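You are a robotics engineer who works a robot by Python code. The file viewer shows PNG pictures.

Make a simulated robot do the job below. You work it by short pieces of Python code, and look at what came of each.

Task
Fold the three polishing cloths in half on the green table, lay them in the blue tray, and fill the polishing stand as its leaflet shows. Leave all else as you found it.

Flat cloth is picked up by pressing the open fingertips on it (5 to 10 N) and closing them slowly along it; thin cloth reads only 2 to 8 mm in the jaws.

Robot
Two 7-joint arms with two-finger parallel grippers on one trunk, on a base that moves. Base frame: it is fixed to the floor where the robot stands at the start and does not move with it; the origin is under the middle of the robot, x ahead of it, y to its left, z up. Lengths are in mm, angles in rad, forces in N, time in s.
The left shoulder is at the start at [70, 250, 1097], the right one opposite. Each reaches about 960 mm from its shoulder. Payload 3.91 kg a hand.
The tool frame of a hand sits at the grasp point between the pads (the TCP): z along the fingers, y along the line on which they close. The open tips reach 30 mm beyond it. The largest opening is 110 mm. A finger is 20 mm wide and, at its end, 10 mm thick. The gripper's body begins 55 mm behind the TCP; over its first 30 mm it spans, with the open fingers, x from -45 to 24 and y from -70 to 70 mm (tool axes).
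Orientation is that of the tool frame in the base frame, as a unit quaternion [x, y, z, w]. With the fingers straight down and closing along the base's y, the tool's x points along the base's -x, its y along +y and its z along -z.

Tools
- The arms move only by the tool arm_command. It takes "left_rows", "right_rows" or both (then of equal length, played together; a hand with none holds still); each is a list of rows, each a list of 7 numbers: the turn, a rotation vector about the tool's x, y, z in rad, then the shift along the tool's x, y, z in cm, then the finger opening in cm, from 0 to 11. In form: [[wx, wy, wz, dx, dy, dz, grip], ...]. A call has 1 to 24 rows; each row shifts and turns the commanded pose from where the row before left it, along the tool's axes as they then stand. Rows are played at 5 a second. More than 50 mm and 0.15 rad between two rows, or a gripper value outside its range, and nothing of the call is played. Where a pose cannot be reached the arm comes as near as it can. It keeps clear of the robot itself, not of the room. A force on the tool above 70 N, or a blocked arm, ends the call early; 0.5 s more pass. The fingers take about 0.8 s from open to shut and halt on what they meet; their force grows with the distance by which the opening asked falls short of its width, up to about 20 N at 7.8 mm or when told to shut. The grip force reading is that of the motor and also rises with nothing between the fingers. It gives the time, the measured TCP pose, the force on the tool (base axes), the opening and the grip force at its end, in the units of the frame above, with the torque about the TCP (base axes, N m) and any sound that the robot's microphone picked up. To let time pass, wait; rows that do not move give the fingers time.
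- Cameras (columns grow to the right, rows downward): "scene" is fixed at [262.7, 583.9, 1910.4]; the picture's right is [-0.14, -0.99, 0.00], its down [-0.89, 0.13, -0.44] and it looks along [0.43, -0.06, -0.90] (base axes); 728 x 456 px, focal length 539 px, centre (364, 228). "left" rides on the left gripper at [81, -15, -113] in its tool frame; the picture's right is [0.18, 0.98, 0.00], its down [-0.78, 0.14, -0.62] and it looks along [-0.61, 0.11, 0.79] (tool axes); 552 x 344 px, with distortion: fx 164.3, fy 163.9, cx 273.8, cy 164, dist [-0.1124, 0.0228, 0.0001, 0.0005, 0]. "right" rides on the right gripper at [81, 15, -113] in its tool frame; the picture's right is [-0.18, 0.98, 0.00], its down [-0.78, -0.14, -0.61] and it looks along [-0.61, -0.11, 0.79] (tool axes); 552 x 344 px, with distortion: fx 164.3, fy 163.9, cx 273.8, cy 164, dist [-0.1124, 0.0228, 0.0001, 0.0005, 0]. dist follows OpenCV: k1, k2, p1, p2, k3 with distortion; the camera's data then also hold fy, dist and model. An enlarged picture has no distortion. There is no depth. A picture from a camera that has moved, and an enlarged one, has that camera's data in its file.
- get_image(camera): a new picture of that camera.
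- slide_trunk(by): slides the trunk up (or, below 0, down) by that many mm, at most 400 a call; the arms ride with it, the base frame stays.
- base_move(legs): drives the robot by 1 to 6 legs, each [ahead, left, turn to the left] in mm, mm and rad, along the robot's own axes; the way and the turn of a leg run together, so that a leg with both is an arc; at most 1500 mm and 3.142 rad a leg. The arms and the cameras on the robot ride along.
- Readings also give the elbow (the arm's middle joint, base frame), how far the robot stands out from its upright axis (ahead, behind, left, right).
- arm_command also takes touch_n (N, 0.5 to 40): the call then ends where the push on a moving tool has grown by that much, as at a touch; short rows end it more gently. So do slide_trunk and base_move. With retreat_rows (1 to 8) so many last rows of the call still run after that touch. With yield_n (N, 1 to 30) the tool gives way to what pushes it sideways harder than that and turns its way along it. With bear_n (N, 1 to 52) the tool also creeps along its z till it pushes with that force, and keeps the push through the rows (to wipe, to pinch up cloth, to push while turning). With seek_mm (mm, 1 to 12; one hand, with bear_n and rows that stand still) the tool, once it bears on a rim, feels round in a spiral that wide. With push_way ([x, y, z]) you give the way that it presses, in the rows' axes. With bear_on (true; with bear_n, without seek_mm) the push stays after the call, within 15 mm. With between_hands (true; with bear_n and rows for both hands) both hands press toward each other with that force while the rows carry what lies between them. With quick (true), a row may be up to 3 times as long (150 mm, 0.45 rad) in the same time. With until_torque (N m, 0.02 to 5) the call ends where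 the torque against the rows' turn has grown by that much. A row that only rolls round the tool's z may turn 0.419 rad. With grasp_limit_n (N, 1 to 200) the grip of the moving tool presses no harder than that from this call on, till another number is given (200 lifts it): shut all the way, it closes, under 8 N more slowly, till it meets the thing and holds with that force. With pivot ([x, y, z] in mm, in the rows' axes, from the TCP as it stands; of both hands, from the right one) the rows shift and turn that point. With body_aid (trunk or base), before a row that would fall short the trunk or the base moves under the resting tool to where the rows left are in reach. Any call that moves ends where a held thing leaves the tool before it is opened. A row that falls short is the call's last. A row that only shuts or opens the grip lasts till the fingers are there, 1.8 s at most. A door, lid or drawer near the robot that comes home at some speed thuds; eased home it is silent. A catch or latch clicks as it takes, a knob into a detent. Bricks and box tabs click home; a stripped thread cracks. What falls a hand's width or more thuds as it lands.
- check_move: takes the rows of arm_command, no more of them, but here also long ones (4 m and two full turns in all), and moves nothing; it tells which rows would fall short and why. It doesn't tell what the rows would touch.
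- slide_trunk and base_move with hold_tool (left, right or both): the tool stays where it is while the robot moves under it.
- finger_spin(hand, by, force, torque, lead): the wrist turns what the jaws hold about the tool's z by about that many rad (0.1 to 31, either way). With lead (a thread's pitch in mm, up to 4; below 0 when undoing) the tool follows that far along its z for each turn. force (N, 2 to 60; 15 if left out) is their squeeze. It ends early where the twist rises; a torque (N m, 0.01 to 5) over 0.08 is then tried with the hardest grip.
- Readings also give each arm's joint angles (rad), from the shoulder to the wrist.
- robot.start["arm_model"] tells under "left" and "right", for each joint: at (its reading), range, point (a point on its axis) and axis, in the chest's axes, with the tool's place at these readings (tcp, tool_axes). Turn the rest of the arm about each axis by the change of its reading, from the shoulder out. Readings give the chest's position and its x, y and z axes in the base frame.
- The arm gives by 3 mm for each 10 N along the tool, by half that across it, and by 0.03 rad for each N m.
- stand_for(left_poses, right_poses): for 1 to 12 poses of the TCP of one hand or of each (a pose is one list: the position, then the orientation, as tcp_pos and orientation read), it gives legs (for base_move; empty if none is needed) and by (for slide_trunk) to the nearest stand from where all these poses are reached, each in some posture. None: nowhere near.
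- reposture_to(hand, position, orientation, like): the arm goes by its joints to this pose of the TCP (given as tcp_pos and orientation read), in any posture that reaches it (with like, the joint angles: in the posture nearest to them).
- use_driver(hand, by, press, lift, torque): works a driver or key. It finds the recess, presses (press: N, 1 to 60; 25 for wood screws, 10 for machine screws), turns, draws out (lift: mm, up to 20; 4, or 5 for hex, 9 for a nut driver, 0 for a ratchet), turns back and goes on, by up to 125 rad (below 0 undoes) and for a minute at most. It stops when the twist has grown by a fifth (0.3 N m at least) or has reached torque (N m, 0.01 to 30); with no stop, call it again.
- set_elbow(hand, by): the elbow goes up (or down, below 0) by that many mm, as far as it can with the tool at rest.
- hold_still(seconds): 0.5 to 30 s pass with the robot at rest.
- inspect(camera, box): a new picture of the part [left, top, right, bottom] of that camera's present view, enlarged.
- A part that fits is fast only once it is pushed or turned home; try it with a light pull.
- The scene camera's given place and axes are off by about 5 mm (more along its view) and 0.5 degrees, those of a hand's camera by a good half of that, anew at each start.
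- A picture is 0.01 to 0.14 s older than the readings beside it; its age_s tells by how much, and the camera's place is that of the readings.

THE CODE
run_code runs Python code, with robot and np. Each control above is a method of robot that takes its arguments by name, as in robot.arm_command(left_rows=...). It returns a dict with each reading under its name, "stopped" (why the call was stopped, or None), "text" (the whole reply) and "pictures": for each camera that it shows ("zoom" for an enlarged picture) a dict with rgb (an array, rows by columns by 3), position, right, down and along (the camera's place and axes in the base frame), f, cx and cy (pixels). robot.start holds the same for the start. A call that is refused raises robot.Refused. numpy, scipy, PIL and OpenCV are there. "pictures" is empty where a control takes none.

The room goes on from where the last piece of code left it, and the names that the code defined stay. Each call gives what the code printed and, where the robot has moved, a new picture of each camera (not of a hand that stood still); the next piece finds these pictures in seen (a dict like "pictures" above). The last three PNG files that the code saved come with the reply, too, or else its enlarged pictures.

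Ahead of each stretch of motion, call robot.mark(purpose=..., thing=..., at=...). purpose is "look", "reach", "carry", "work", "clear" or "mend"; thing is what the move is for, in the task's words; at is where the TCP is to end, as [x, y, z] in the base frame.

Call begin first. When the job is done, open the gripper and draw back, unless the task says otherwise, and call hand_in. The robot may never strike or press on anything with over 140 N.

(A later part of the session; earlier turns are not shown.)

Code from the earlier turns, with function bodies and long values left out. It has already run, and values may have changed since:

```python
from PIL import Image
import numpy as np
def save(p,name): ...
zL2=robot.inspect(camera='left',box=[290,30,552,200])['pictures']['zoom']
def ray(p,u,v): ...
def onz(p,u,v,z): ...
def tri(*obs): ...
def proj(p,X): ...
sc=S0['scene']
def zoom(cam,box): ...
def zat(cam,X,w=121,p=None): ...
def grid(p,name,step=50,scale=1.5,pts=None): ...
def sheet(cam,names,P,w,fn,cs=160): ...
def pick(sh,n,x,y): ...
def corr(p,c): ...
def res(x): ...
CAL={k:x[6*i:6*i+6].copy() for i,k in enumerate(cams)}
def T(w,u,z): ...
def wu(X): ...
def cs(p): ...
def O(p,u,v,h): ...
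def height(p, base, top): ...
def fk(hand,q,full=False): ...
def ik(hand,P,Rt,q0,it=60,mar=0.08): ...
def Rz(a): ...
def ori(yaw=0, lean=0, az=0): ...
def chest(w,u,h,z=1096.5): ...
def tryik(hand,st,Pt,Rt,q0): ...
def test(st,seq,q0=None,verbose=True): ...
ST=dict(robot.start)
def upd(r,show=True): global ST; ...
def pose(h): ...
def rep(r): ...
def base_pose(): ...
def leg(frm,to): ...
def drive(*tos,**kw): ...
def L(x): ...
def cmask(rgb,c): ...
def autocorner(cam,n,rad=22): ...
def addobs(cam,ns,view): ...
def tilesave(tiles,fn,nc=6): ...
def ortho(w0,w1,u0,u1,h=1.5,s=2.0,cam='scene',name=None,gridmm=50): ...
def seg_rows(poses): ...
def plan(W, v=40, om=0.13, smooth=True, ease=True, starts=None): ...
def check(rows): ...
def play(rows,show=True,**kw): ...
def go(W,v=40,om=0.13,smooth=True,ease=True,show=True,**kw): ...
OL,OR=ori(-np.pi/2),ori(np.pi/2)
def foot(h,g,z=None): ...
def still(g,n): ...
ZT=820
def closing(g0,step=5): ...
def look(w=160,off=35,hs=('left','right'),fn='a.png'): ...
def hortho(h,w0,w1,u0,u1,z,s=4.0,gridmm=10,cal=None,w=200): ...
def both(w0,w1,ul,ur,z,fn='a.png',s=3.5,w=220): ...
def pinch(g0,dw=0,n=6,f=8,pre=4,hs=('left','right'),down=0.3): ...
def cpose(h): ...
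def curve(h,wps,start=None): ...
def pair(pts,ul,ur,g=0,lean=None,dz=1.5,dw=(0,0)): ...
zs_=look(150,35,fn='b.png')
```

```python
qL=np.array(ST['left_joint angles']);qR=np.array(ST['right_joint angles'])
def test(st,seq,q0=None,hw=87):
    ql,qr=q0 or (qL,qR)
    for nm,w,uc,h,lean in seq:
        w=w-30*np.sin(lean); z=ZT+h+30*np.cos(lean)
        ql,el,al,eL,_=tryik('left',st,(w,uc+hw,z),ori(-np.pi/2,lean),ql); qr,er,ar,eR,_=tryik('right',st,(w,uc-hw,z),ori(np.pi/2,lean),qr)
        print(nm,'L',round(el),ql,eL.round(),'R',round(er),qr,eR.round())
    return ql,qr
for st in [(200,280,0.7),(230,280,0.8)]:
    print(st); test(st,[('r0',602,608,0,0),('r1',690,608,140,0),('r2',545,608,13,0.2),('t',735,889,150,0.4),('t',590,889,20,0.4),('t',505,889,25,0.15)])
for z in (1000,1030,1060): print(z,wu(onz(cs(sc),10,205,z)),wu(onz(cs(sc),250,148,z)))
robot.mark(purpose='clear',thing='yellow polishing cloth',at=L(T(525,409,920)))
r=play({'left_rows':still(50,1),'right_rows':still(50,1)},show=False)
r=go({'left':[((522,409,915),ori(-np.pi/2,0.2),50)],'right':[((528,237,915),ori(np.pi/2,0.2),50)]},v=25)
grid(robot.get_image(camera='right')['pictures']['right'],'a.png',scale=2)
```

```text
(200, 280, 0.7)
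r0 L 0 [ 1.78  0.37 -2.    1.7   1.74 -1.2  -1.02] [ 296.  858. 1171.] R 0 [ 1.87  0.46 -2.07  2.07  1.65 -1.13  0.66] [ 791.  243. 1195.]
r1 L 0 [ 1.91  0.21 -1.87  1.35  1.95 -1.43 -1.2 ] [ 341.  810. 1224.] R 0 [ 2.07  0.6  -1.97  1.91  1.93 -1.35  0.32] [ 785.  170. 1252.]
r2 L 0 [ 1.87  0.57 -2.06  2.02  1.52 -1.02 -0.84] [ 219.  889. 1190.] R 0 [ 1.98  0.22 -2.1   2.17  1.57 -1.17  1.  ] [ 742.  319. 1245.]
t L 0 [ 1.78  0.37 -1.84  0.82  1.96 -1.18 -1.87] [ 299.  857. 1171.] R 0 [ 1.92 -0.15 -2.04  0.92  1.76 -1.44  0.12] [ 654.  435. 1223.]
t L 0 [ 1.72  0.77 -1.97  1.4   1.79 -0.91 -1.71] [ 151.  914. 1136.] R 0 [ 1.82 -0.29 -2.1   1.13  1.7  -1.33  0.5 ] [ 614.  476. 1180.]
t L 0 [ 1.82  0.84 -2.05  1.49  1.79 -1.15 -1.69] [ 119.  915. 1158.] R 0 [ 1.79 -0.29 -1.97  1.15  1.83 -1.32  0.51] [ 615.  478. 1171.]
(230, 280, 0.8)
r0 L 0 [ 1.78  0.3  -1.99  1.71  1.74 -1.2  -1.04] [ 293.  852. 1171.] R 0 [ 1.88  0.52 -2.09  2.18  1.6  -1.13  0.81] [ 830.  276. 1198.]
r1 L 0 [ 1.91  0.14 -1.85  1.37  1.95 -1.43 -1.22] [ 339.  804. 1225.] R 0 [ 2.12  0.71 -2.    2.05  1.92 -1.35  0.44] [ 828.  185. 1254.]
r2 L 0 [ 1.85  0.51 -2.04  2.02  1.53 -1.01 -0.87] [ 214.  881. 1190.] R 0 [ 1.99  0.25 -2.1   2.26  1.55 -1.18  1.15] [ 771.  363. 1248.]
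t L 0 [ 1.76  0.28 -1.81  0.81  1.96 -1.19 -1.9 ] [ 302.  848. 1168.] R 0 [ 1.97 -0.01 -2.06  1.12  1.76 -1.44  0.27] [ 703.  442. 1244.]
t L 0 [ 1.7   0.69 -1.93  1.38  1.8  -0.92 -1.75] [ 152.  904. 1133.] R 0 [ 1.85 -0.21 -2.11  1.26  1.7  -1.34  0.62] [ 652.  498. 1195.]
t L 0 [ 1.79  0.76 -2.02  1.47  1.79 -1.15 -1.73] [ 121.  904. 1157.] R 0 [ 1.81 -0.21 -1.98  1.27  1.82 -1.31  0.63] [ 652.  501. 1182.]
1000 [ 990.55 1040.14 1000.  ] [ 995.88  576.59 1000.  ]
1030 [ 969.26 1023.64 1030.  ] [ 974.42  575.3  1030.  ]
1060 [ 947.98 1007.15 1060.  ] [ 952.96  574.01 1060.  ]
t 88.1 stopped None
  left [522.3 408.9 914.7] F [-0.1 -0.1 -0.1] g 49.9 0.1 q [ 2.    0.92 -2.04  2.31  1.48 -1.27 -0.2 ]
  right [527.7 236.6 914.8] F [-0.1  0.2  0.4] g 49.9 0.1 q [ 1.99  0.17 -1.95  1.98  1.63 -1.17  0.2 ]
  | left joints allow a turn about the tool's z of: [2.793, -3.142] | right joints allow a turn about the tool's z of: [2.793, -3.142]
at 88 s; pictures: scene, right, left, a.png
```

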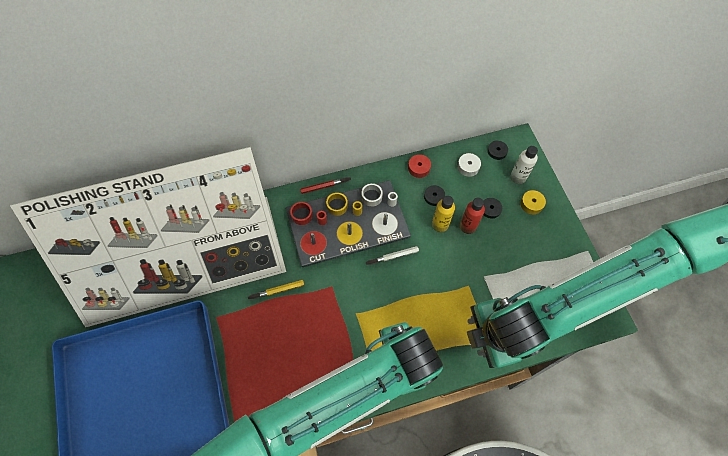

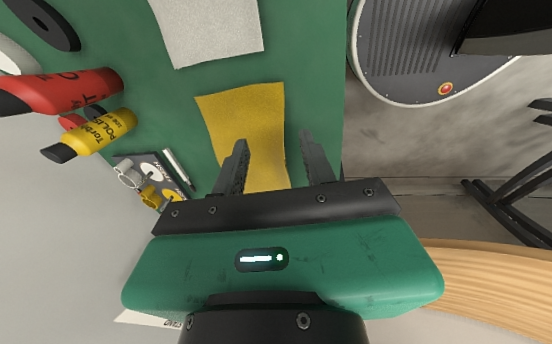

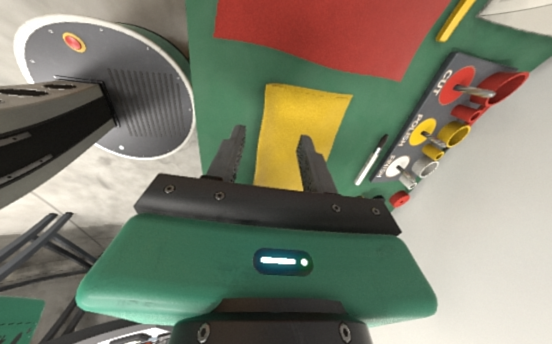

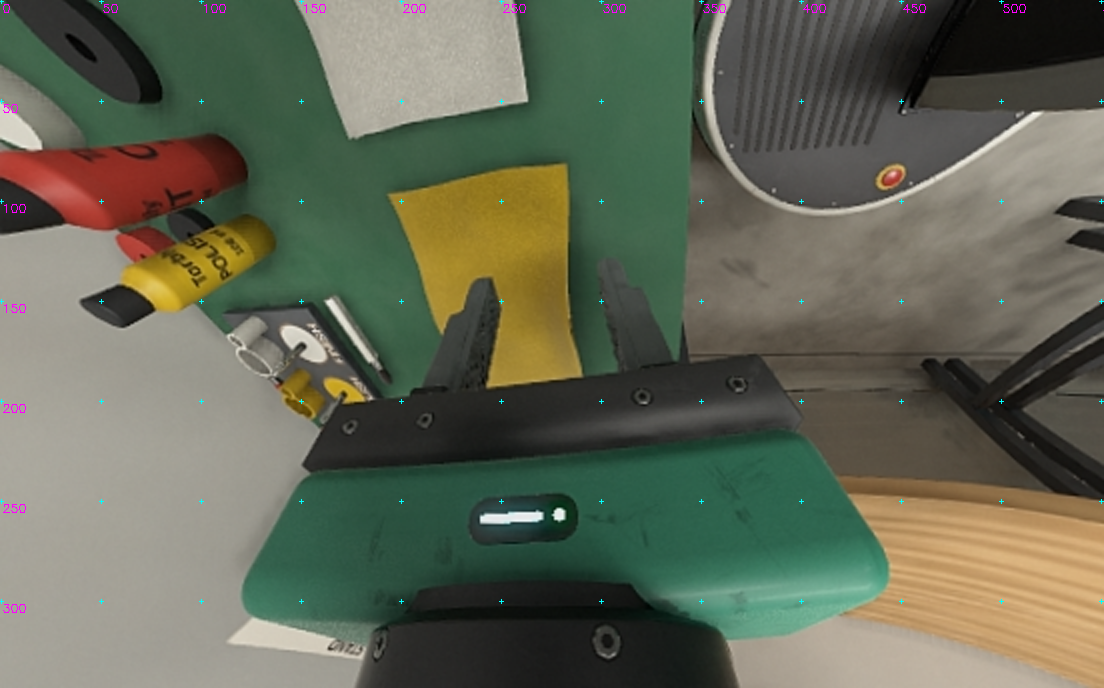

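```python
p=seen['right']
for q_ in [(462,182),(472,181),(528,105),(533,120)]: print('foot',wu(onz(p,*q_,0)))
for q_ in [(420,238),(480,240),(545,248)]: print('edge',wu(onz(p,*q_,800)),wu(onz(p,*q_,820)))
for q_ in [(353,30),(362,70),(400,105),(450,98),(510,62)]: print('base rim',wu(onz(p,*q_,250)),wu(onz(p,*q_,300)))
print(base_pose())
c=corr(zL2,CAL['left']); print('leg',wu(onz(c,67,45,0)),wu(onz(c,67,59,0)))
save(zoom('right',[330,60,552,270]),'a.png')
```

```text
foot [-590.92 1187.91    0.  ]
foot [-650.02 1176.56    0.  ]
foot [-580.15  612.21    0.  ]
foot [-652.44  701.24    0.  ]
edge [252.49 570.29 800.  ] [274.08 532.81 820.  ]
edge [136.72 562.39 800.  ] [168.79 525.63 820.  ]
edge [ 55.24 559.96 800.  ] [ 94.67 523.42 820.  ]
base rim [354.53 158.58 250.  ] [363.39 158.41 300.  ]
base rim [312.16 301.25 250.  ] [323.77 291.84 300.  ]
base rim [135.79 458.75 250.  ] [158.83 439.12 300.  ]
base rim [-56.6 439.9 250. ] [-21.08 421.5  300.  ]
base rim [-173.33  334.66  250.  ] [-130.24  323.08  300.  ]
[ 61.63 194.37   0.  ]
leg [393.86 612.75   0.  ] [430.25 620.02   0.  ]
at 88 s; pictures: a.png
```

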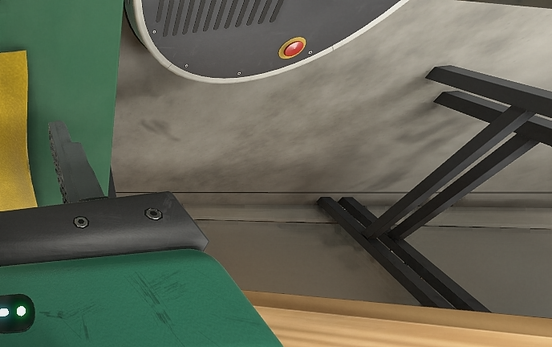

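```python
qL=np.array(ST['left_joint angles']);qR=np.array(ST['right_joint angles'])
for st in [(170,355,0.55),(175,350,0.65)]:
    print(st); test(st,[('r0',602,608,0,0),('r1',690,608,140,0),('r2',545,608,13,0.2),('t',735,889,150,0.4),('t',590,889,20,0.4),('t',505,889,25,0.15)])
for st in [(120,300,0.1),(170,355,0.0)]:
    print(st); test(st,[('y',540,325,0,0),('y1',600,325,150,0)])
```

```text
(170, 355, 0.55)
r0 L 0 [ 1.78  0.41 -1.99  1.8   1.7  -1.21 -0.8 ] [ 339.  922. 1169.] R 0 [ 1.9   0.47 -2.1   2.1   1.65 -1.1   0.51] [ 747.  223. 1205.]
r1 L 0 [ 1.92  0.27 -1.86  1.46  1.93 -1.43 -1.  ] [ 370.  876. 1225.] R 0 [ 2.09  0.59 -2.    1.91  1.95 -1.33  0.16] [ 728.  161. 1261.]
r2 L 0 [ 1.87  0.58 -2.06  2.12  1.45 -1.05 -0.57] [ 279.  954. 1192.] R 0 [ 2.02  0.25 -2.13  2.25  1.52 -1.12  0.9 ] [ 712.  298. 1257.]
t L 0 [ 1.86  0.58 -1.91  1.17  1.87 -1.11 -1.58] [ 280.  955. 1190.] R 0 [ 1.96 -0.15 -2.04  1.05  1.78 -1.38  0.09] [ 636.  438. 1240.]
t L 0 [ 1.81  0.93 -2.06  1.67  1.63 -0.87 -1.41] [ 150. 1002. 1150.] R 0 [ 1.88 -0.3  -2.11  1.29  1.7  -1.26  0.51] [ 603.  484. 1205.]
t L 0 [ 1.91  1.01 -2.12  1.76  1.68 -1.14 -1.43] [ 117. 1002. 1164.] R 0 [ 1.85 -0.28 -1.98  1.33  1.83 -1.26  0.51] [ 608.  483. 1194.]
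(175, 350, 0.65)
r0 L 0 [ 1.76  0.3  -1.96  1.72  1.71 -1.22 -0.86] [ 324.  907. 1164.] R 0 [ 1.92  0.57 -2.14  2.17  1.62 -1.1   0.59] [ 768.  235. 1207.]
r1 L 0 [ 1.89  0.15 -1.82  1.37  1.93 -1.44 -1.06] [ 359.  857. 1220.] R 0 [ 2.14  0.71 -2.05  1.99  1.93 -1.33  0.22] [ 749.  164. 1260.]
r2 L 0 [ 1.85  0.47 -2.02  2.05  1.48 -1.05 -0.64] [ 262.  940. 1190.] R 0 [ 2.03  0.33 -2.17  2.31  1.5  -1.13  0.98] [ 731.  319. 1257.]
t L 0 [ 1.81  0.43 -1.85  1.05  1.88 -1.13 -1.64] [ 282.  932. 1181.] R 0 [ 1.99 -0.02 -2.07  1.17  1.77 -1.37  0.17] [ 661.  441. 1253.]
t L 0 [ 1.76  0.79 -1.99  1.58  1.66 -0.89 -1.46] [ 148.  987. 1145.] R 0 [ 1.9  -0.19 -2.13  1.38  1.69 -1.26  0.58] [ 624.  496. 1214.]
t L 0 [ 1.85  0.87 -2.06  1.67  1.71 -1.14 -1.48] [ 116.  988. 1164.] R 0 [ 1.86 -0.18 -2.    1.41  1.83 -1.24  0.58] [ 629.  497. 1202.]
(120, 300, 0.1)
y L 0 [ 1.8   0.47 -1.99  2.15  1.58 -1.2  -0.04] [ 508.  755. 1175.] R 0 [ 1.91  0.52 -2.12  2.24  1.59 -1.1   0.16] [ 573.  -91. 1206.]
y1 L 0 [ 2.01  0.48 -1.82  1.96  1.92 -1.39 -0.28] [ 481.  758. 1248.] R 0 [ 2.13  0.59 -1.96  2.06  1.97 -1.32 -0.14] [ 532. -116. 1274.]
(170, 355, 0.0)
y L 0 [ 1.8   0.41 -1.97  2.28  1.53 -1.2   0.26] [ 610.  750. 1175.] R 0 [ 1.93  0.55 -2.14  2.37  1.53 -1.1   0.17] [ 575.  -89. 1210.]
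y1 L 0 [ 2.02  0.49 -1.78  2.11  1.92 -1.38 -0.03] [ 572.  776. 1253.] R 0 [ 2.18  0.62 -1.96  2.19  1.97 -1.3  -0.16] [ 524. -113. 1282.]
at 88 s; pictures: none, as the robot has not moved
```

```python
S2=(175,350,0.65)
robot.mark(purpose='reach',thing='red polishing cloth',at=L(T(600,692,868)))
r=drive(S2)
if not r['stopped']:
    rows=plan({'left':[((575,708,900),ori(-np.pi/2+0.08,0.03),50),((600,692,868),OL,50)],'right':[((595,540,900),ori(np.pi/2+0.08,0.03),50),((605,518,868),OR,50)]},v=[45,25]); c=check(rows)
    if 'every row' in c['text']:
        play(rows); both(460,745,692,518,ZT+1,s=2.6,w=330)
```

```text
t 90.6 stopped None
  left [410.2 798.8 914.2] F [-0.2 -0.2  0.1] g 49.9 0.0 q [ 2.    0.92 -2.04  2.31  1.48 -1.27 -0.2 ]
  right [518.8 665.4 914.3] F [-0.2  0.1  0.4] g 49.9 0.1 q [ 1.99  0.17 -1.95  1.98  1.63 -1.17  0.2 ]
base [174.13 350.74   0.65] [510.0, 290.0, 640.0, 370.0]
check: every row is in reach
t 93.4 stopped None
  left [599.3 691.3 868.4] F [-0.1 -0.2  0.1] g 49.9 0.0 q [ 1.77  0.32 -1.91  1.74  1.71 -1.27 -0.85]
  right [605.  517.5 868.2] F [ 0.   0.2 -0.1] g 49.9 0.2 q [ 1.95  0.59 -2.11  2.18  1.65 -1.13  0.56]
  | left joints allow a turn about the tool's z of: [2.094, -4.189] | right joints allow a turn about the tool's z of: [2.618, -3.491]
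at 93 s; pictures: scene, right, left, a.png
```

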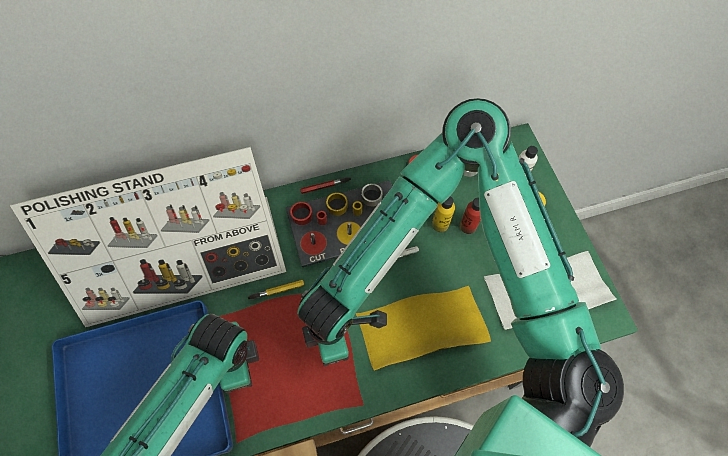

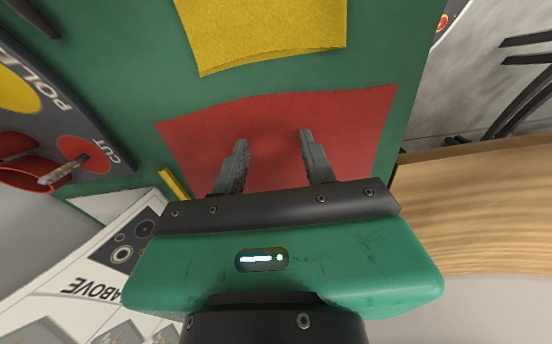

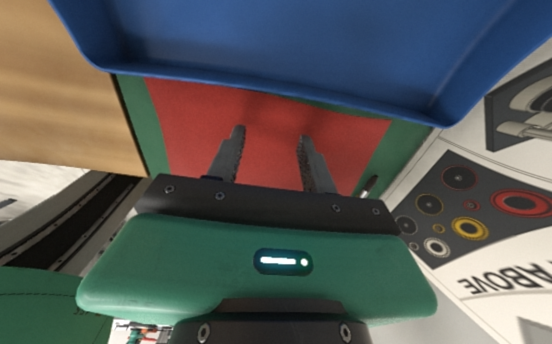

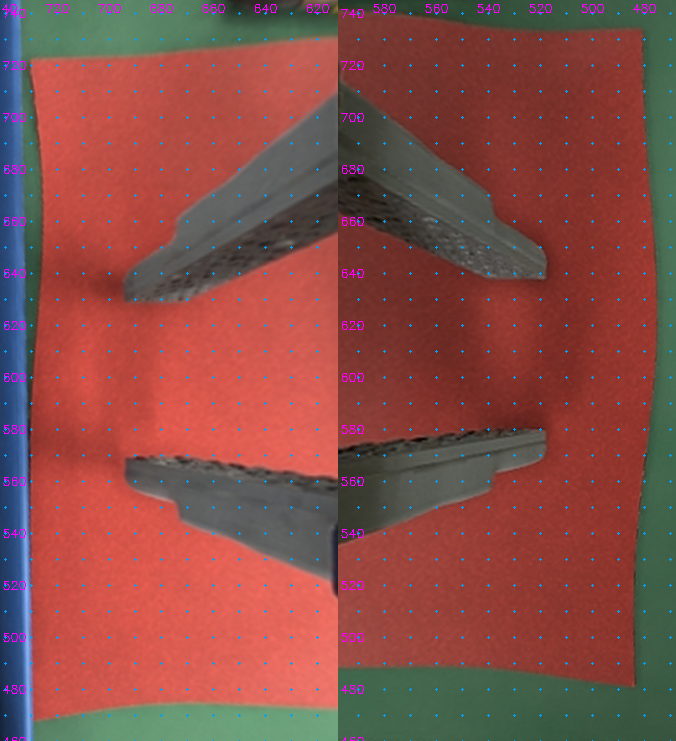

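```python
robot.mark(purpose='work',thing='red polishing cloth',at=L(T(600,692,850)))
r=go({'left':[((600.5,691.5,855),OL,50)],'right':[((607.5,517.5,856),OR,50)]},v=8,ease=False,show=False)
r=pinch(50,0,n=8)
zs_=look(170,35,fn='a.png')
if min(ST['left_grip_width'],ST['right_grip_width'])>1.2:
    ul,ur=wu(pose('left')[0])[1],wu(pose('right')[0])[1]
    r=go(pair([(604,14),(609,95,-2),(642,138,-5),(685,140,-6)],ul,ur,dw=(-3.5,3.5)),v=[7,22,22,22])
    zs_=[zoom('left',[225,65,335,165]),zoom('right',[215,65,325,165])]; Image.fromarray(np.hstack([z['rgb'] for z in zs_])).save('b.png')
```

```text
t 102.4 stopped None
  left [601.  691.6 848.9] F [-0.1 -0.5  6.6] g 6.4 2.3 q [ 1.74  0.31 -1.93  1.73  1.69 -1.24 -0.86]
  right [607.7 518.  850.2] F [ 1.1 -0.6  8. ] g 6.4 2.2 q [ 1.92  0.58 -2.13  2.17  1.61 -1.12  0.58]
  | left joints allow a turn about the tool's z of: [2.094, -4.189] | right joints allow a turn about the tool's z of: [2.443, -3.491]
t 105.4 stopped None
  left [681.3 684.5 988.1] F [-0.2 -0.2 -0.3] g 2.2 19.9 q [ 1.88  0.17 -1.78  1.42  1.89 -1.46 -1.02]
  right [689.4 510.5 990.6] F [-0.1  0.   0.1] g 2.2 20.0 q [ 2.11  0.74 -2.    2.02  1.91 -1.37  0.23]
  | left joints allow a turn about the tool's z of: [1.92, -4.363] | right joints allow a turn about the tool's z of: [2.967, -3.316]
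at 105 s; pictures: scene, right, left, a.png, b.png
```

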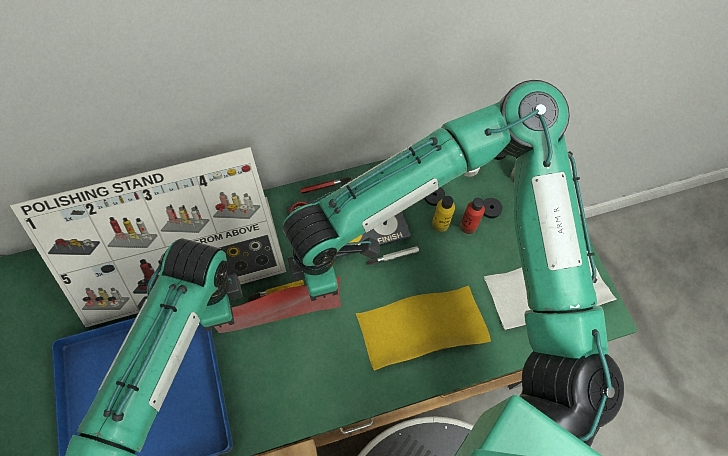

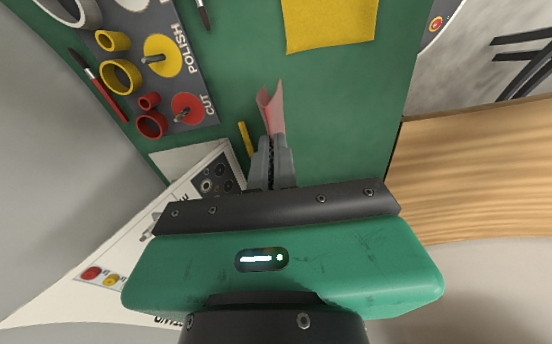

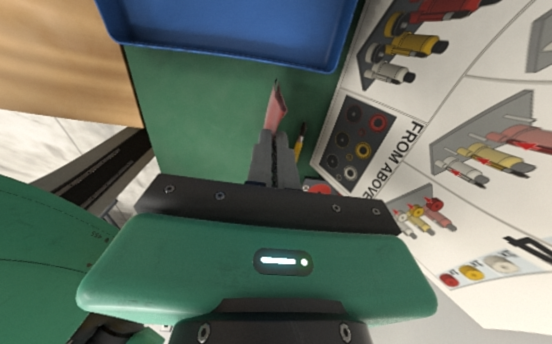

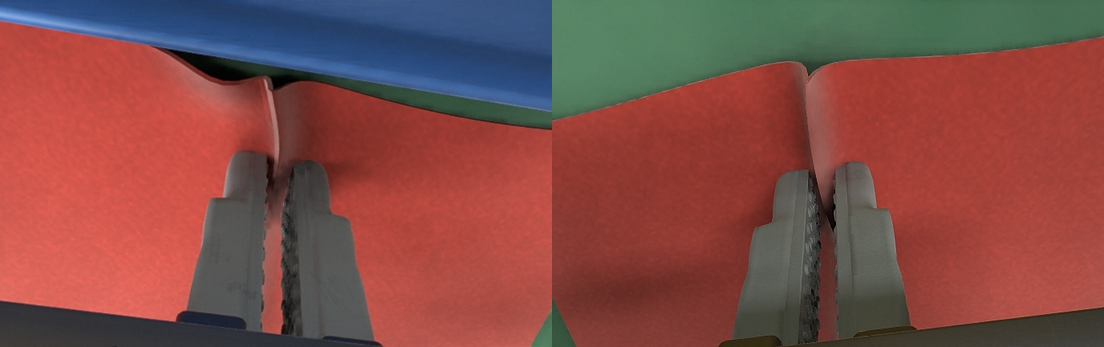

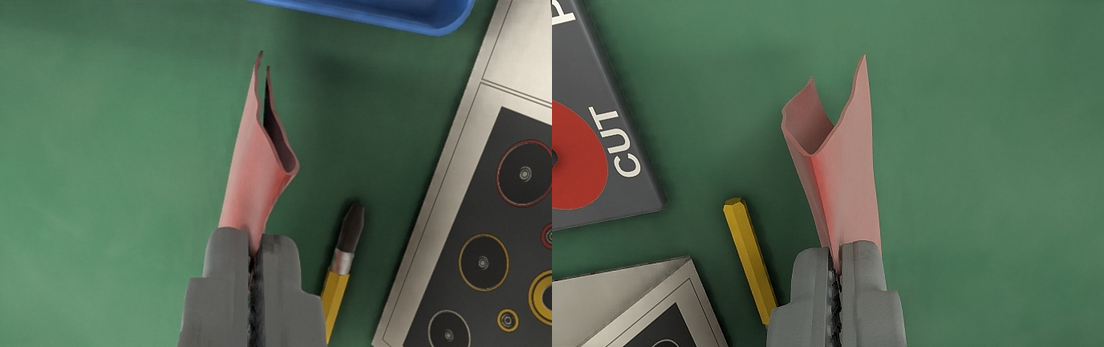

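```python
rows=plan(pair([(683,118),(668,100),(610,52),(562,20),(548,13)],684.5,510.7,dw=(-3.5,3.5),lean=[0,0.02,0.08,0.15,0.18]),v=18); c=check(rows)
if 'every row' in c['text']:
    play(rows,show=False)
    robot.mark(purpose='clear',thing='red polishing cloth',at=L(T(540,684,870)))
    r=play({'left_rows':still(44,1),'right_rows':still(44,1)})
    zs_=look(170,35,fn='b.png'); both(510,690,684,511,ZT+3)
```

```text
check: every row is in reach
t 110.8 stopped None
  left [538.6 684.6 861.6] F [-0.2 -0.3 -0.1] g 44.5 0.0 q [ 1.8   0.48 -1.95  2.05  1.48 -1.13 -0.64]
  right [546.3 511.2 862.2] F [ 0.1 -0.3  0.2] g 43.5 0.0 q [ 1.96  0.42 -2.1   2.33  1.48 -1.21  0.94]
  | left joints allow a turn about the tool's z of: [2.269, -3.665] | right joints allow a turn about the tool's z of: [2.094, -3.84]
at 111 s; pictures: scene, right, left, b.png, a.png
```

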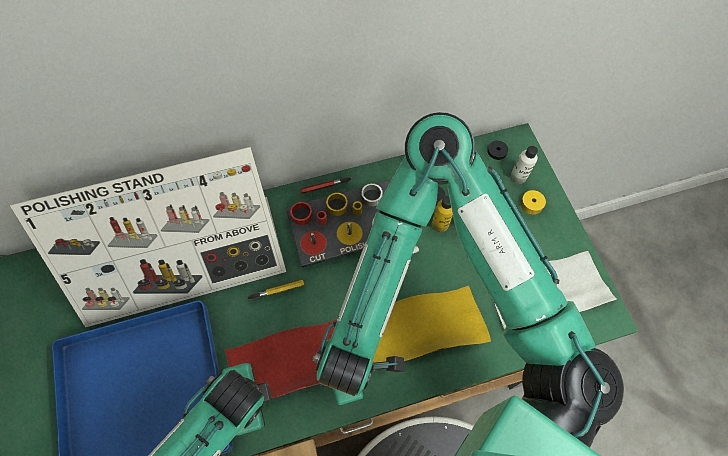

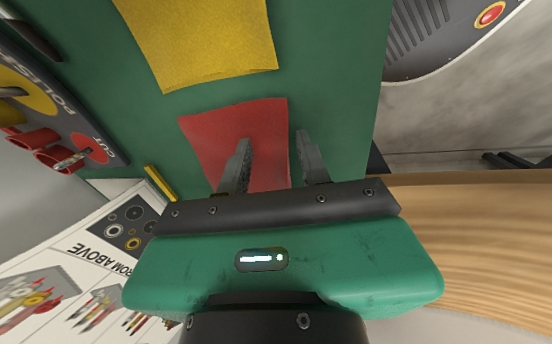

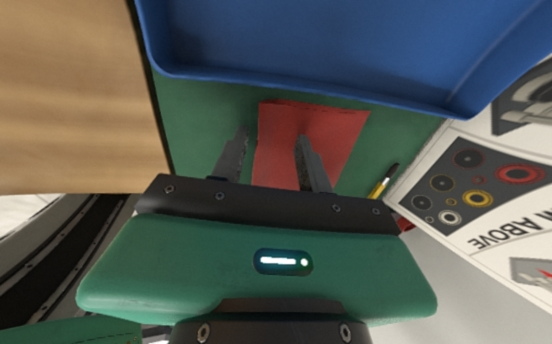

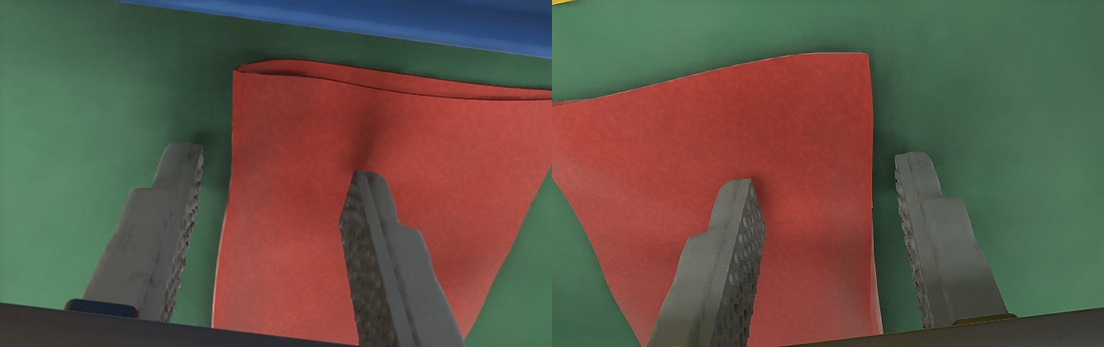

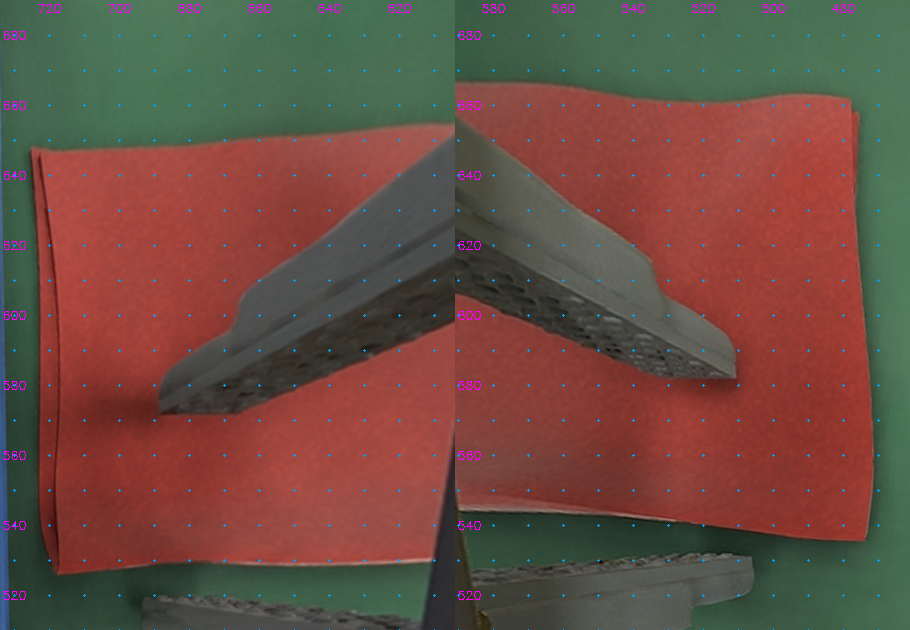

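```python
upd(robot.hold_still(seconds=1.0),False)
robot.mark(purpose='reach',thing='folded red polishing cloth',at=L(T(538,684,850)))
r=go({'left':[((538.5,684,858),OL,32)],'right':[((546,511,859),OR,32)]},v=8,om=0.07,show=False)
r=pinch(32,11,n=5,f=7,down=0.4)
zs_=look(150,35,fn='b.png'); both(510,690,684,511,ZT+3)
```

```text
t 116.1 stopped None
  left [548.9 683.5 849.6] F [-4.8 -0.1  6.5] g 2.6 20.4 q [ 1.77  0.39 -1.95  1.91  1.65 -1.23 -0.75]
  right [555.  511.8 850.6] F [-4.7 -0.8  6.4] g 6.7 4.1 q [ 1.89  0.53 -2.08  2.26  1.57 -1.13  0.74]
  | left joints allow a turn about the tool's z of: [2.094, -4.014] | right joints allow a turn about the tool's z of: [2.269, -3.665]
at 116 s; pictures: scene, right, left, b.png, a.png
```

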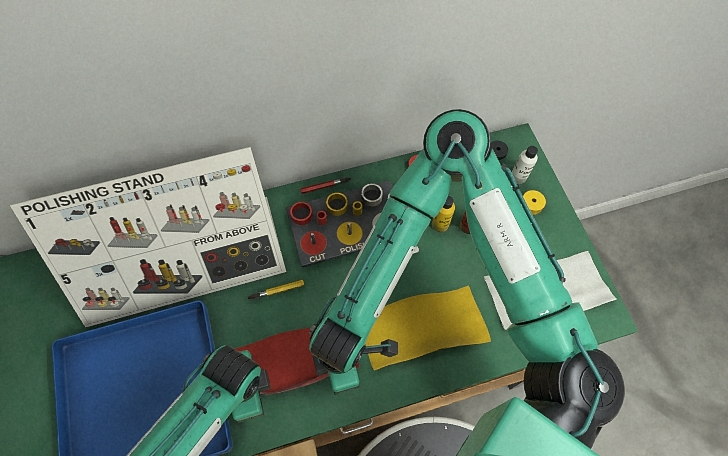

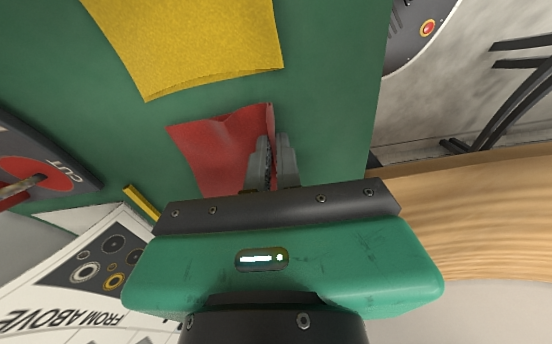

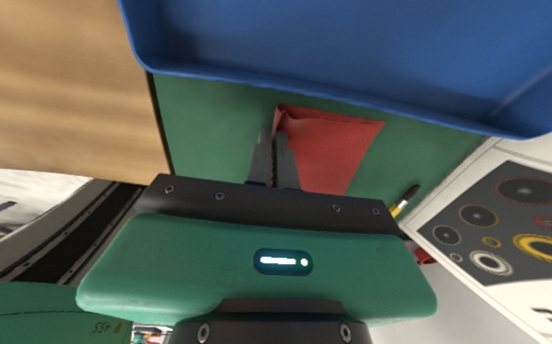

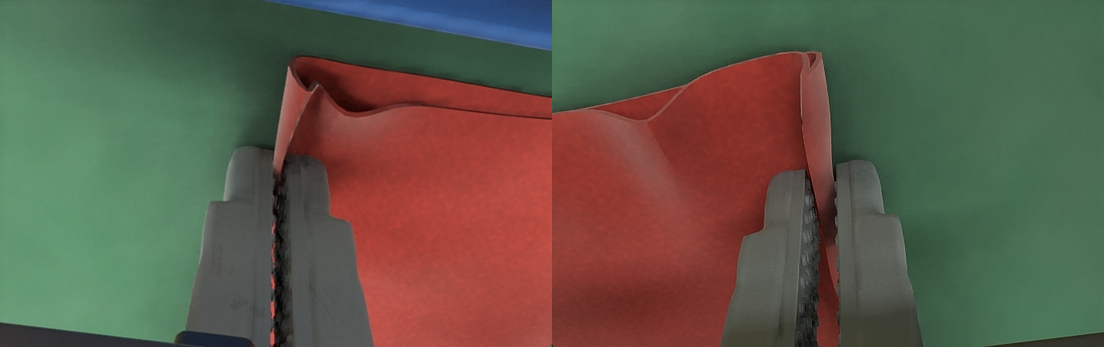

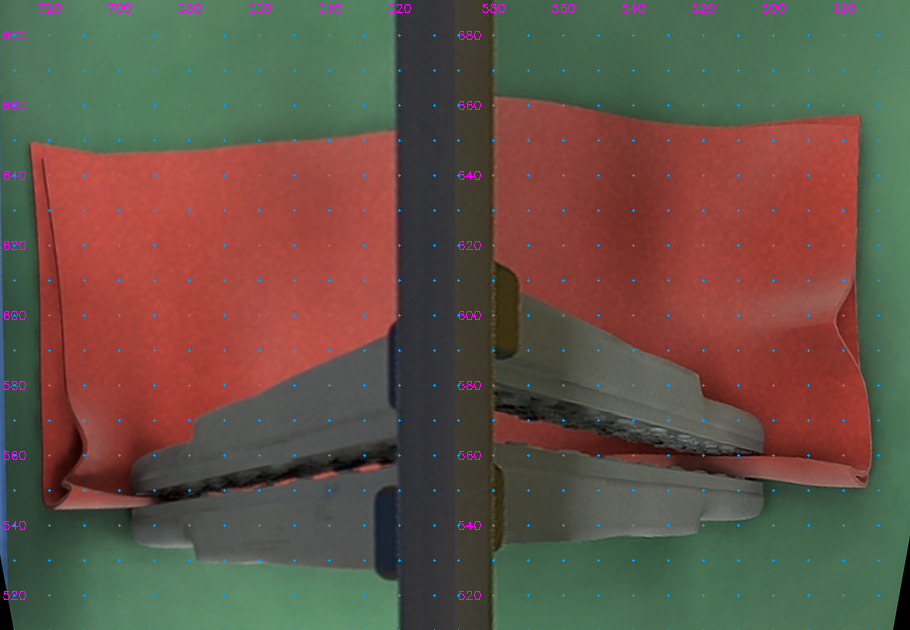

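```python
robot.mark(purpose='carry',thing='folded red polishing cloth',at=L(T(590,975,866)))
ul,ur=683.5,511.5
rows=plan(pair([(552,14),(590,110,0),(635,168,70),(705,170,240),(728,150,291)],ul,ur,dw=(-3,3),lean=[0,0.03,0.1,0.22,0.28]),v=[7,25,32,36,28]); print(len(rows['left_rows'])); c=check(rows)
if 'every row' in c['text']:
    play(rows)
    for h,n in(('left','a'),('right','b')): grid(robot.get_image(camera=h)['pictures'][h],n+'.png',scale=2)
```

```text
18
check: every row is in reach
t 120.9 stopped None
  left [716.4 975.7 996.7] F [-0.3 -0.2 -0.1] g 2.2 19.9 q [ 1.77  0.39 -1.73  0.98  1.8  -1.32 -1.66]
  right [722.5 802.1 998.5] F [ 0.3 -0.3  0.3] g 2.2 20.3 q [ 1.94  0.01 -1.96  1.12  1.78 -1.44  0.12]
  | left joints allow a turn about the tool's z of: [1.222, -4.712] | right joints allow a turn about the tool's z of: [2.967, -2.967]
at 121 s; pictures: scene, right, left, a.png, b.png
```

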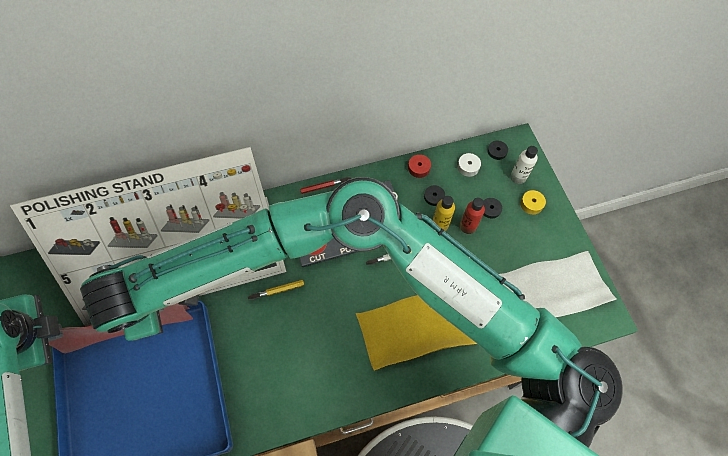

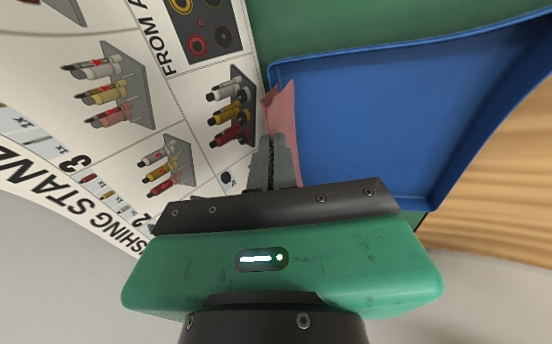

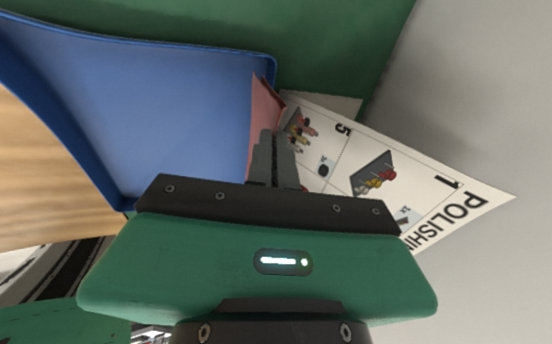

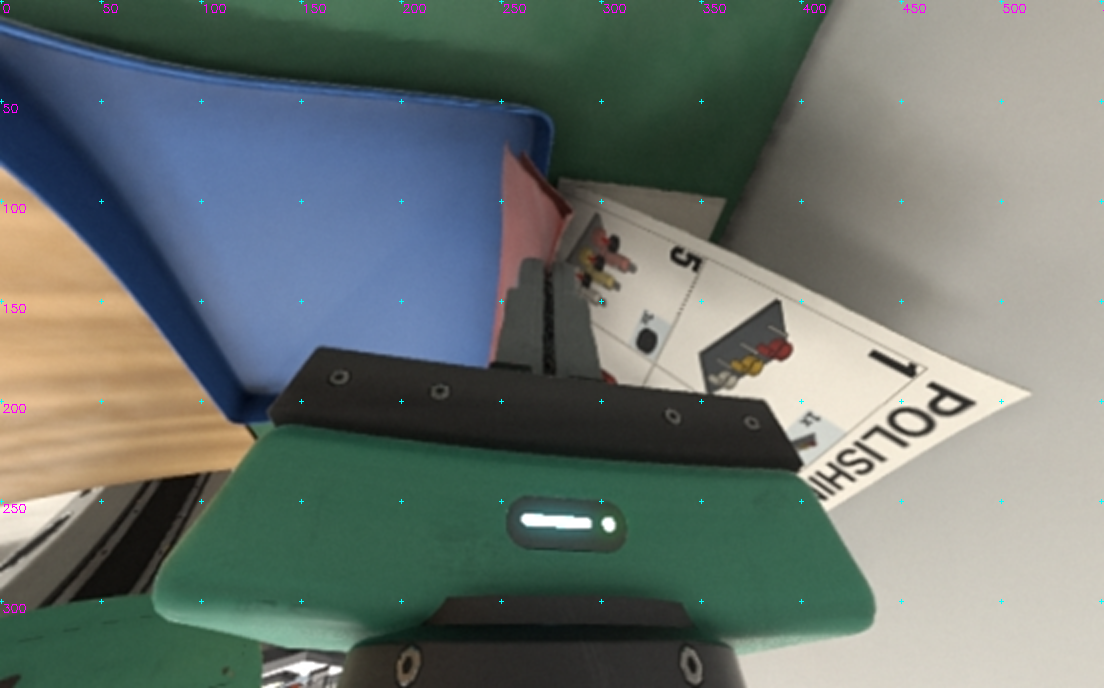

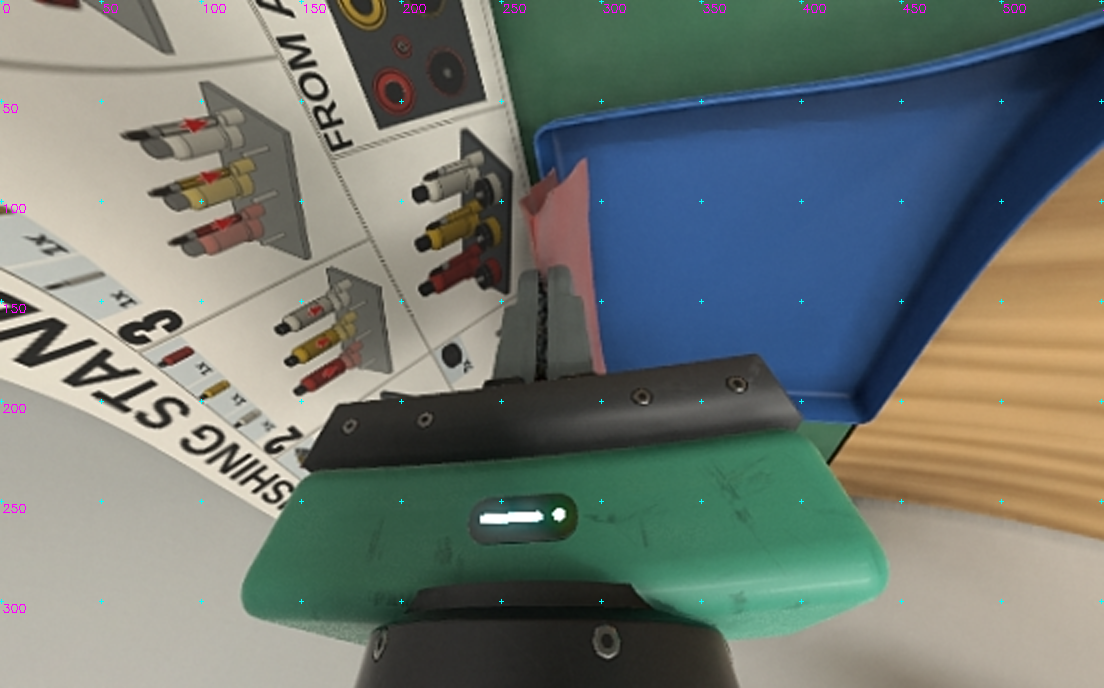

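```python
ul,ur=975,802.5
rows=plan(pair([(716,126),(701,105),(645,57),(600,25),(584,18)],ul,ur,dw=(-3,3),lean=[0.28,0.28,0.28,0.28,0.28]),v=18); c=check(rows)
if 'every row' in c['text']:
    play(rows)
    zs_=look(170,35,fn='b.png'); both(550,770,ul,ur,ZT+6,s=3,w=300)
```

```text
check: every row is in reach
t 125.0 stopped None
  left [572.3 974.7 866.9] F [ 0.1 -0.1 -0.1] g 2.2 20.4 q [ 1.7   0.78 -1.87  1.54  1.63 -1.09 -1.47]
  right [578.7 801.7 867.5] F [ 0.4 -0.3  0.4] g 2.2 20.3 q [ 1.84 -0.12 -2.03  1.37  1.69 -1.29  0.52]
  | left joints allow a turn about the tool's z of: [1.396, -4.538] | right joints allow a turn about the tool's z of: [2.443, -3.491]
at 125 s; pictures: scene, right, left, b.png, a.png
```

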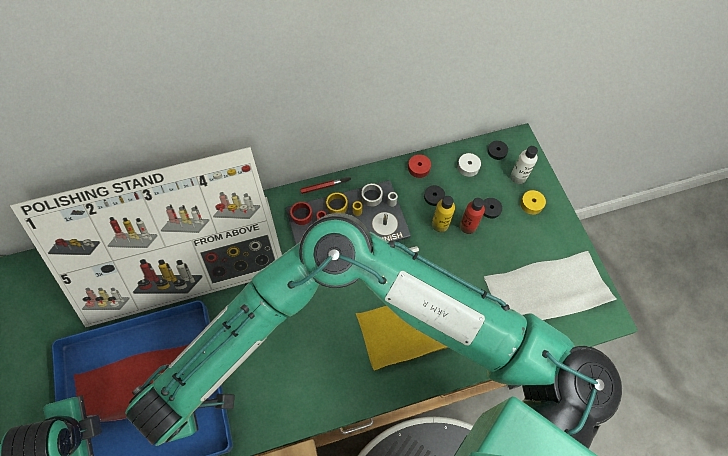

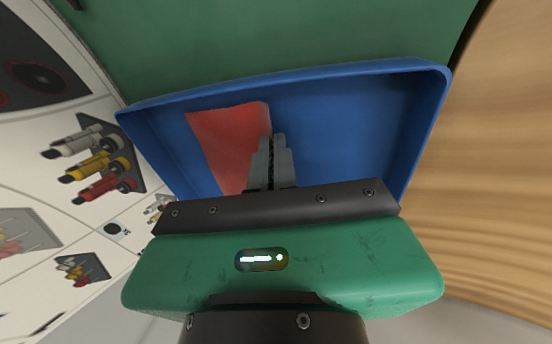

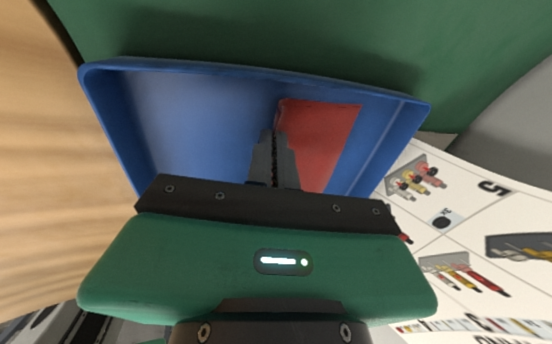

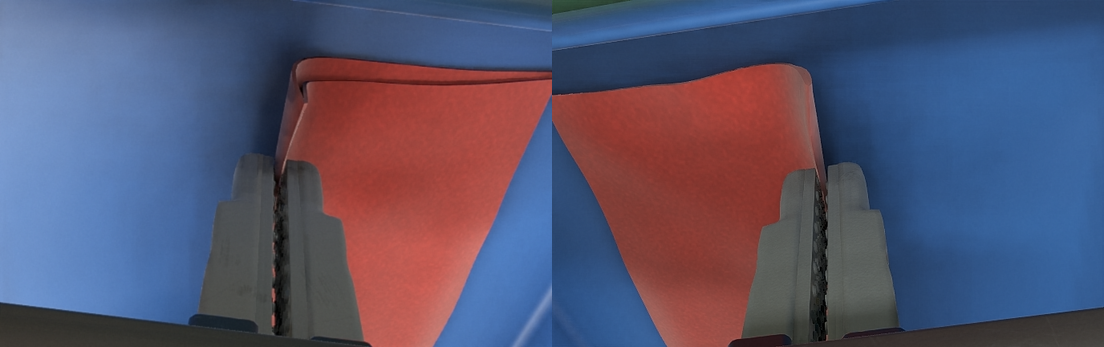

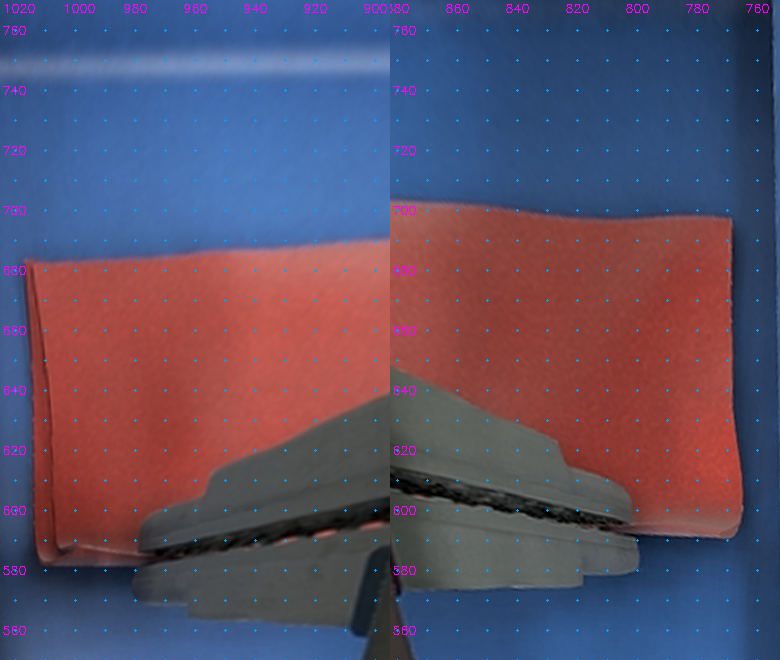

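```python
def via(stand,P,Rm,frm=None):
    # pose to hold now so that after the drive to 'stand' it is P,Rm
    b=base_pose() if frm is None else np.array(frm); d=b[2]-stand[2]; Q=Rz(d)
    rel=Q@np.array([P[0]-stand[0],P[1]-stand[1],0]); return (b[0]+rel[0],b[1]+rel[1],P[2]),Q@Rm
robot.mark(purpose='clear',thing='folded red polishing cloth',at=L(T(560,975,920)))
r=play({'left_rows':still(44,1),'right_rows':still(44,1)},show=False)
S3=(175,350,0.1)
a=via(S3,(533,409,905),OL); b=via(S3,(542,236,905),OR)
rows=plan({'left':[((560,965,925),ori(-np.pi/2,0.22),44),((500,760,930),ori(-np.pi/2+0.3,0.1),36),(a[0],a[1],32)],'right':[((567,792,925),ori(np.pi/2,0.22),44),((555,595,930),ori(np.pi/2+0.3,0.1),36),(b[0],b[1],32)]},v=[25,42,42]); c=check(rows)
if 'every row' in c['text']:
    robot.mark(purpose='reach',thing='folded yellow polishing cloth',at=L(T(533,409,860)))
    r=play(rows,show=False)
    if not r['stopped']:
        drive(S3); both(500,690,409,236,ZT+3,w=200)
_=ortho(440,780,720,1060,h=5,name='b.png',s=2)
```

```text
check: every row is in reach
t 132.0 stopped None
  left [533.7 409.6 903.3] F [-0.4  0.1  0. ] g 33.9 0.1 q [ 1.87  0.35 -1.85  2.26  1.69 -1.27  0.18]
  right [542.9 237.6 906.4] F [-0.  -0.1  0. ] g 31.7 0.0 q [ 2.    0.71 -2.02  2.45  1.66 -1.23  0.18]
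base [174.22 349.21   0.1 ] [510.0, 290.0, 440.0, 580.0]
at 132 s; pictures: scene, right, left, a.png, b.png
```

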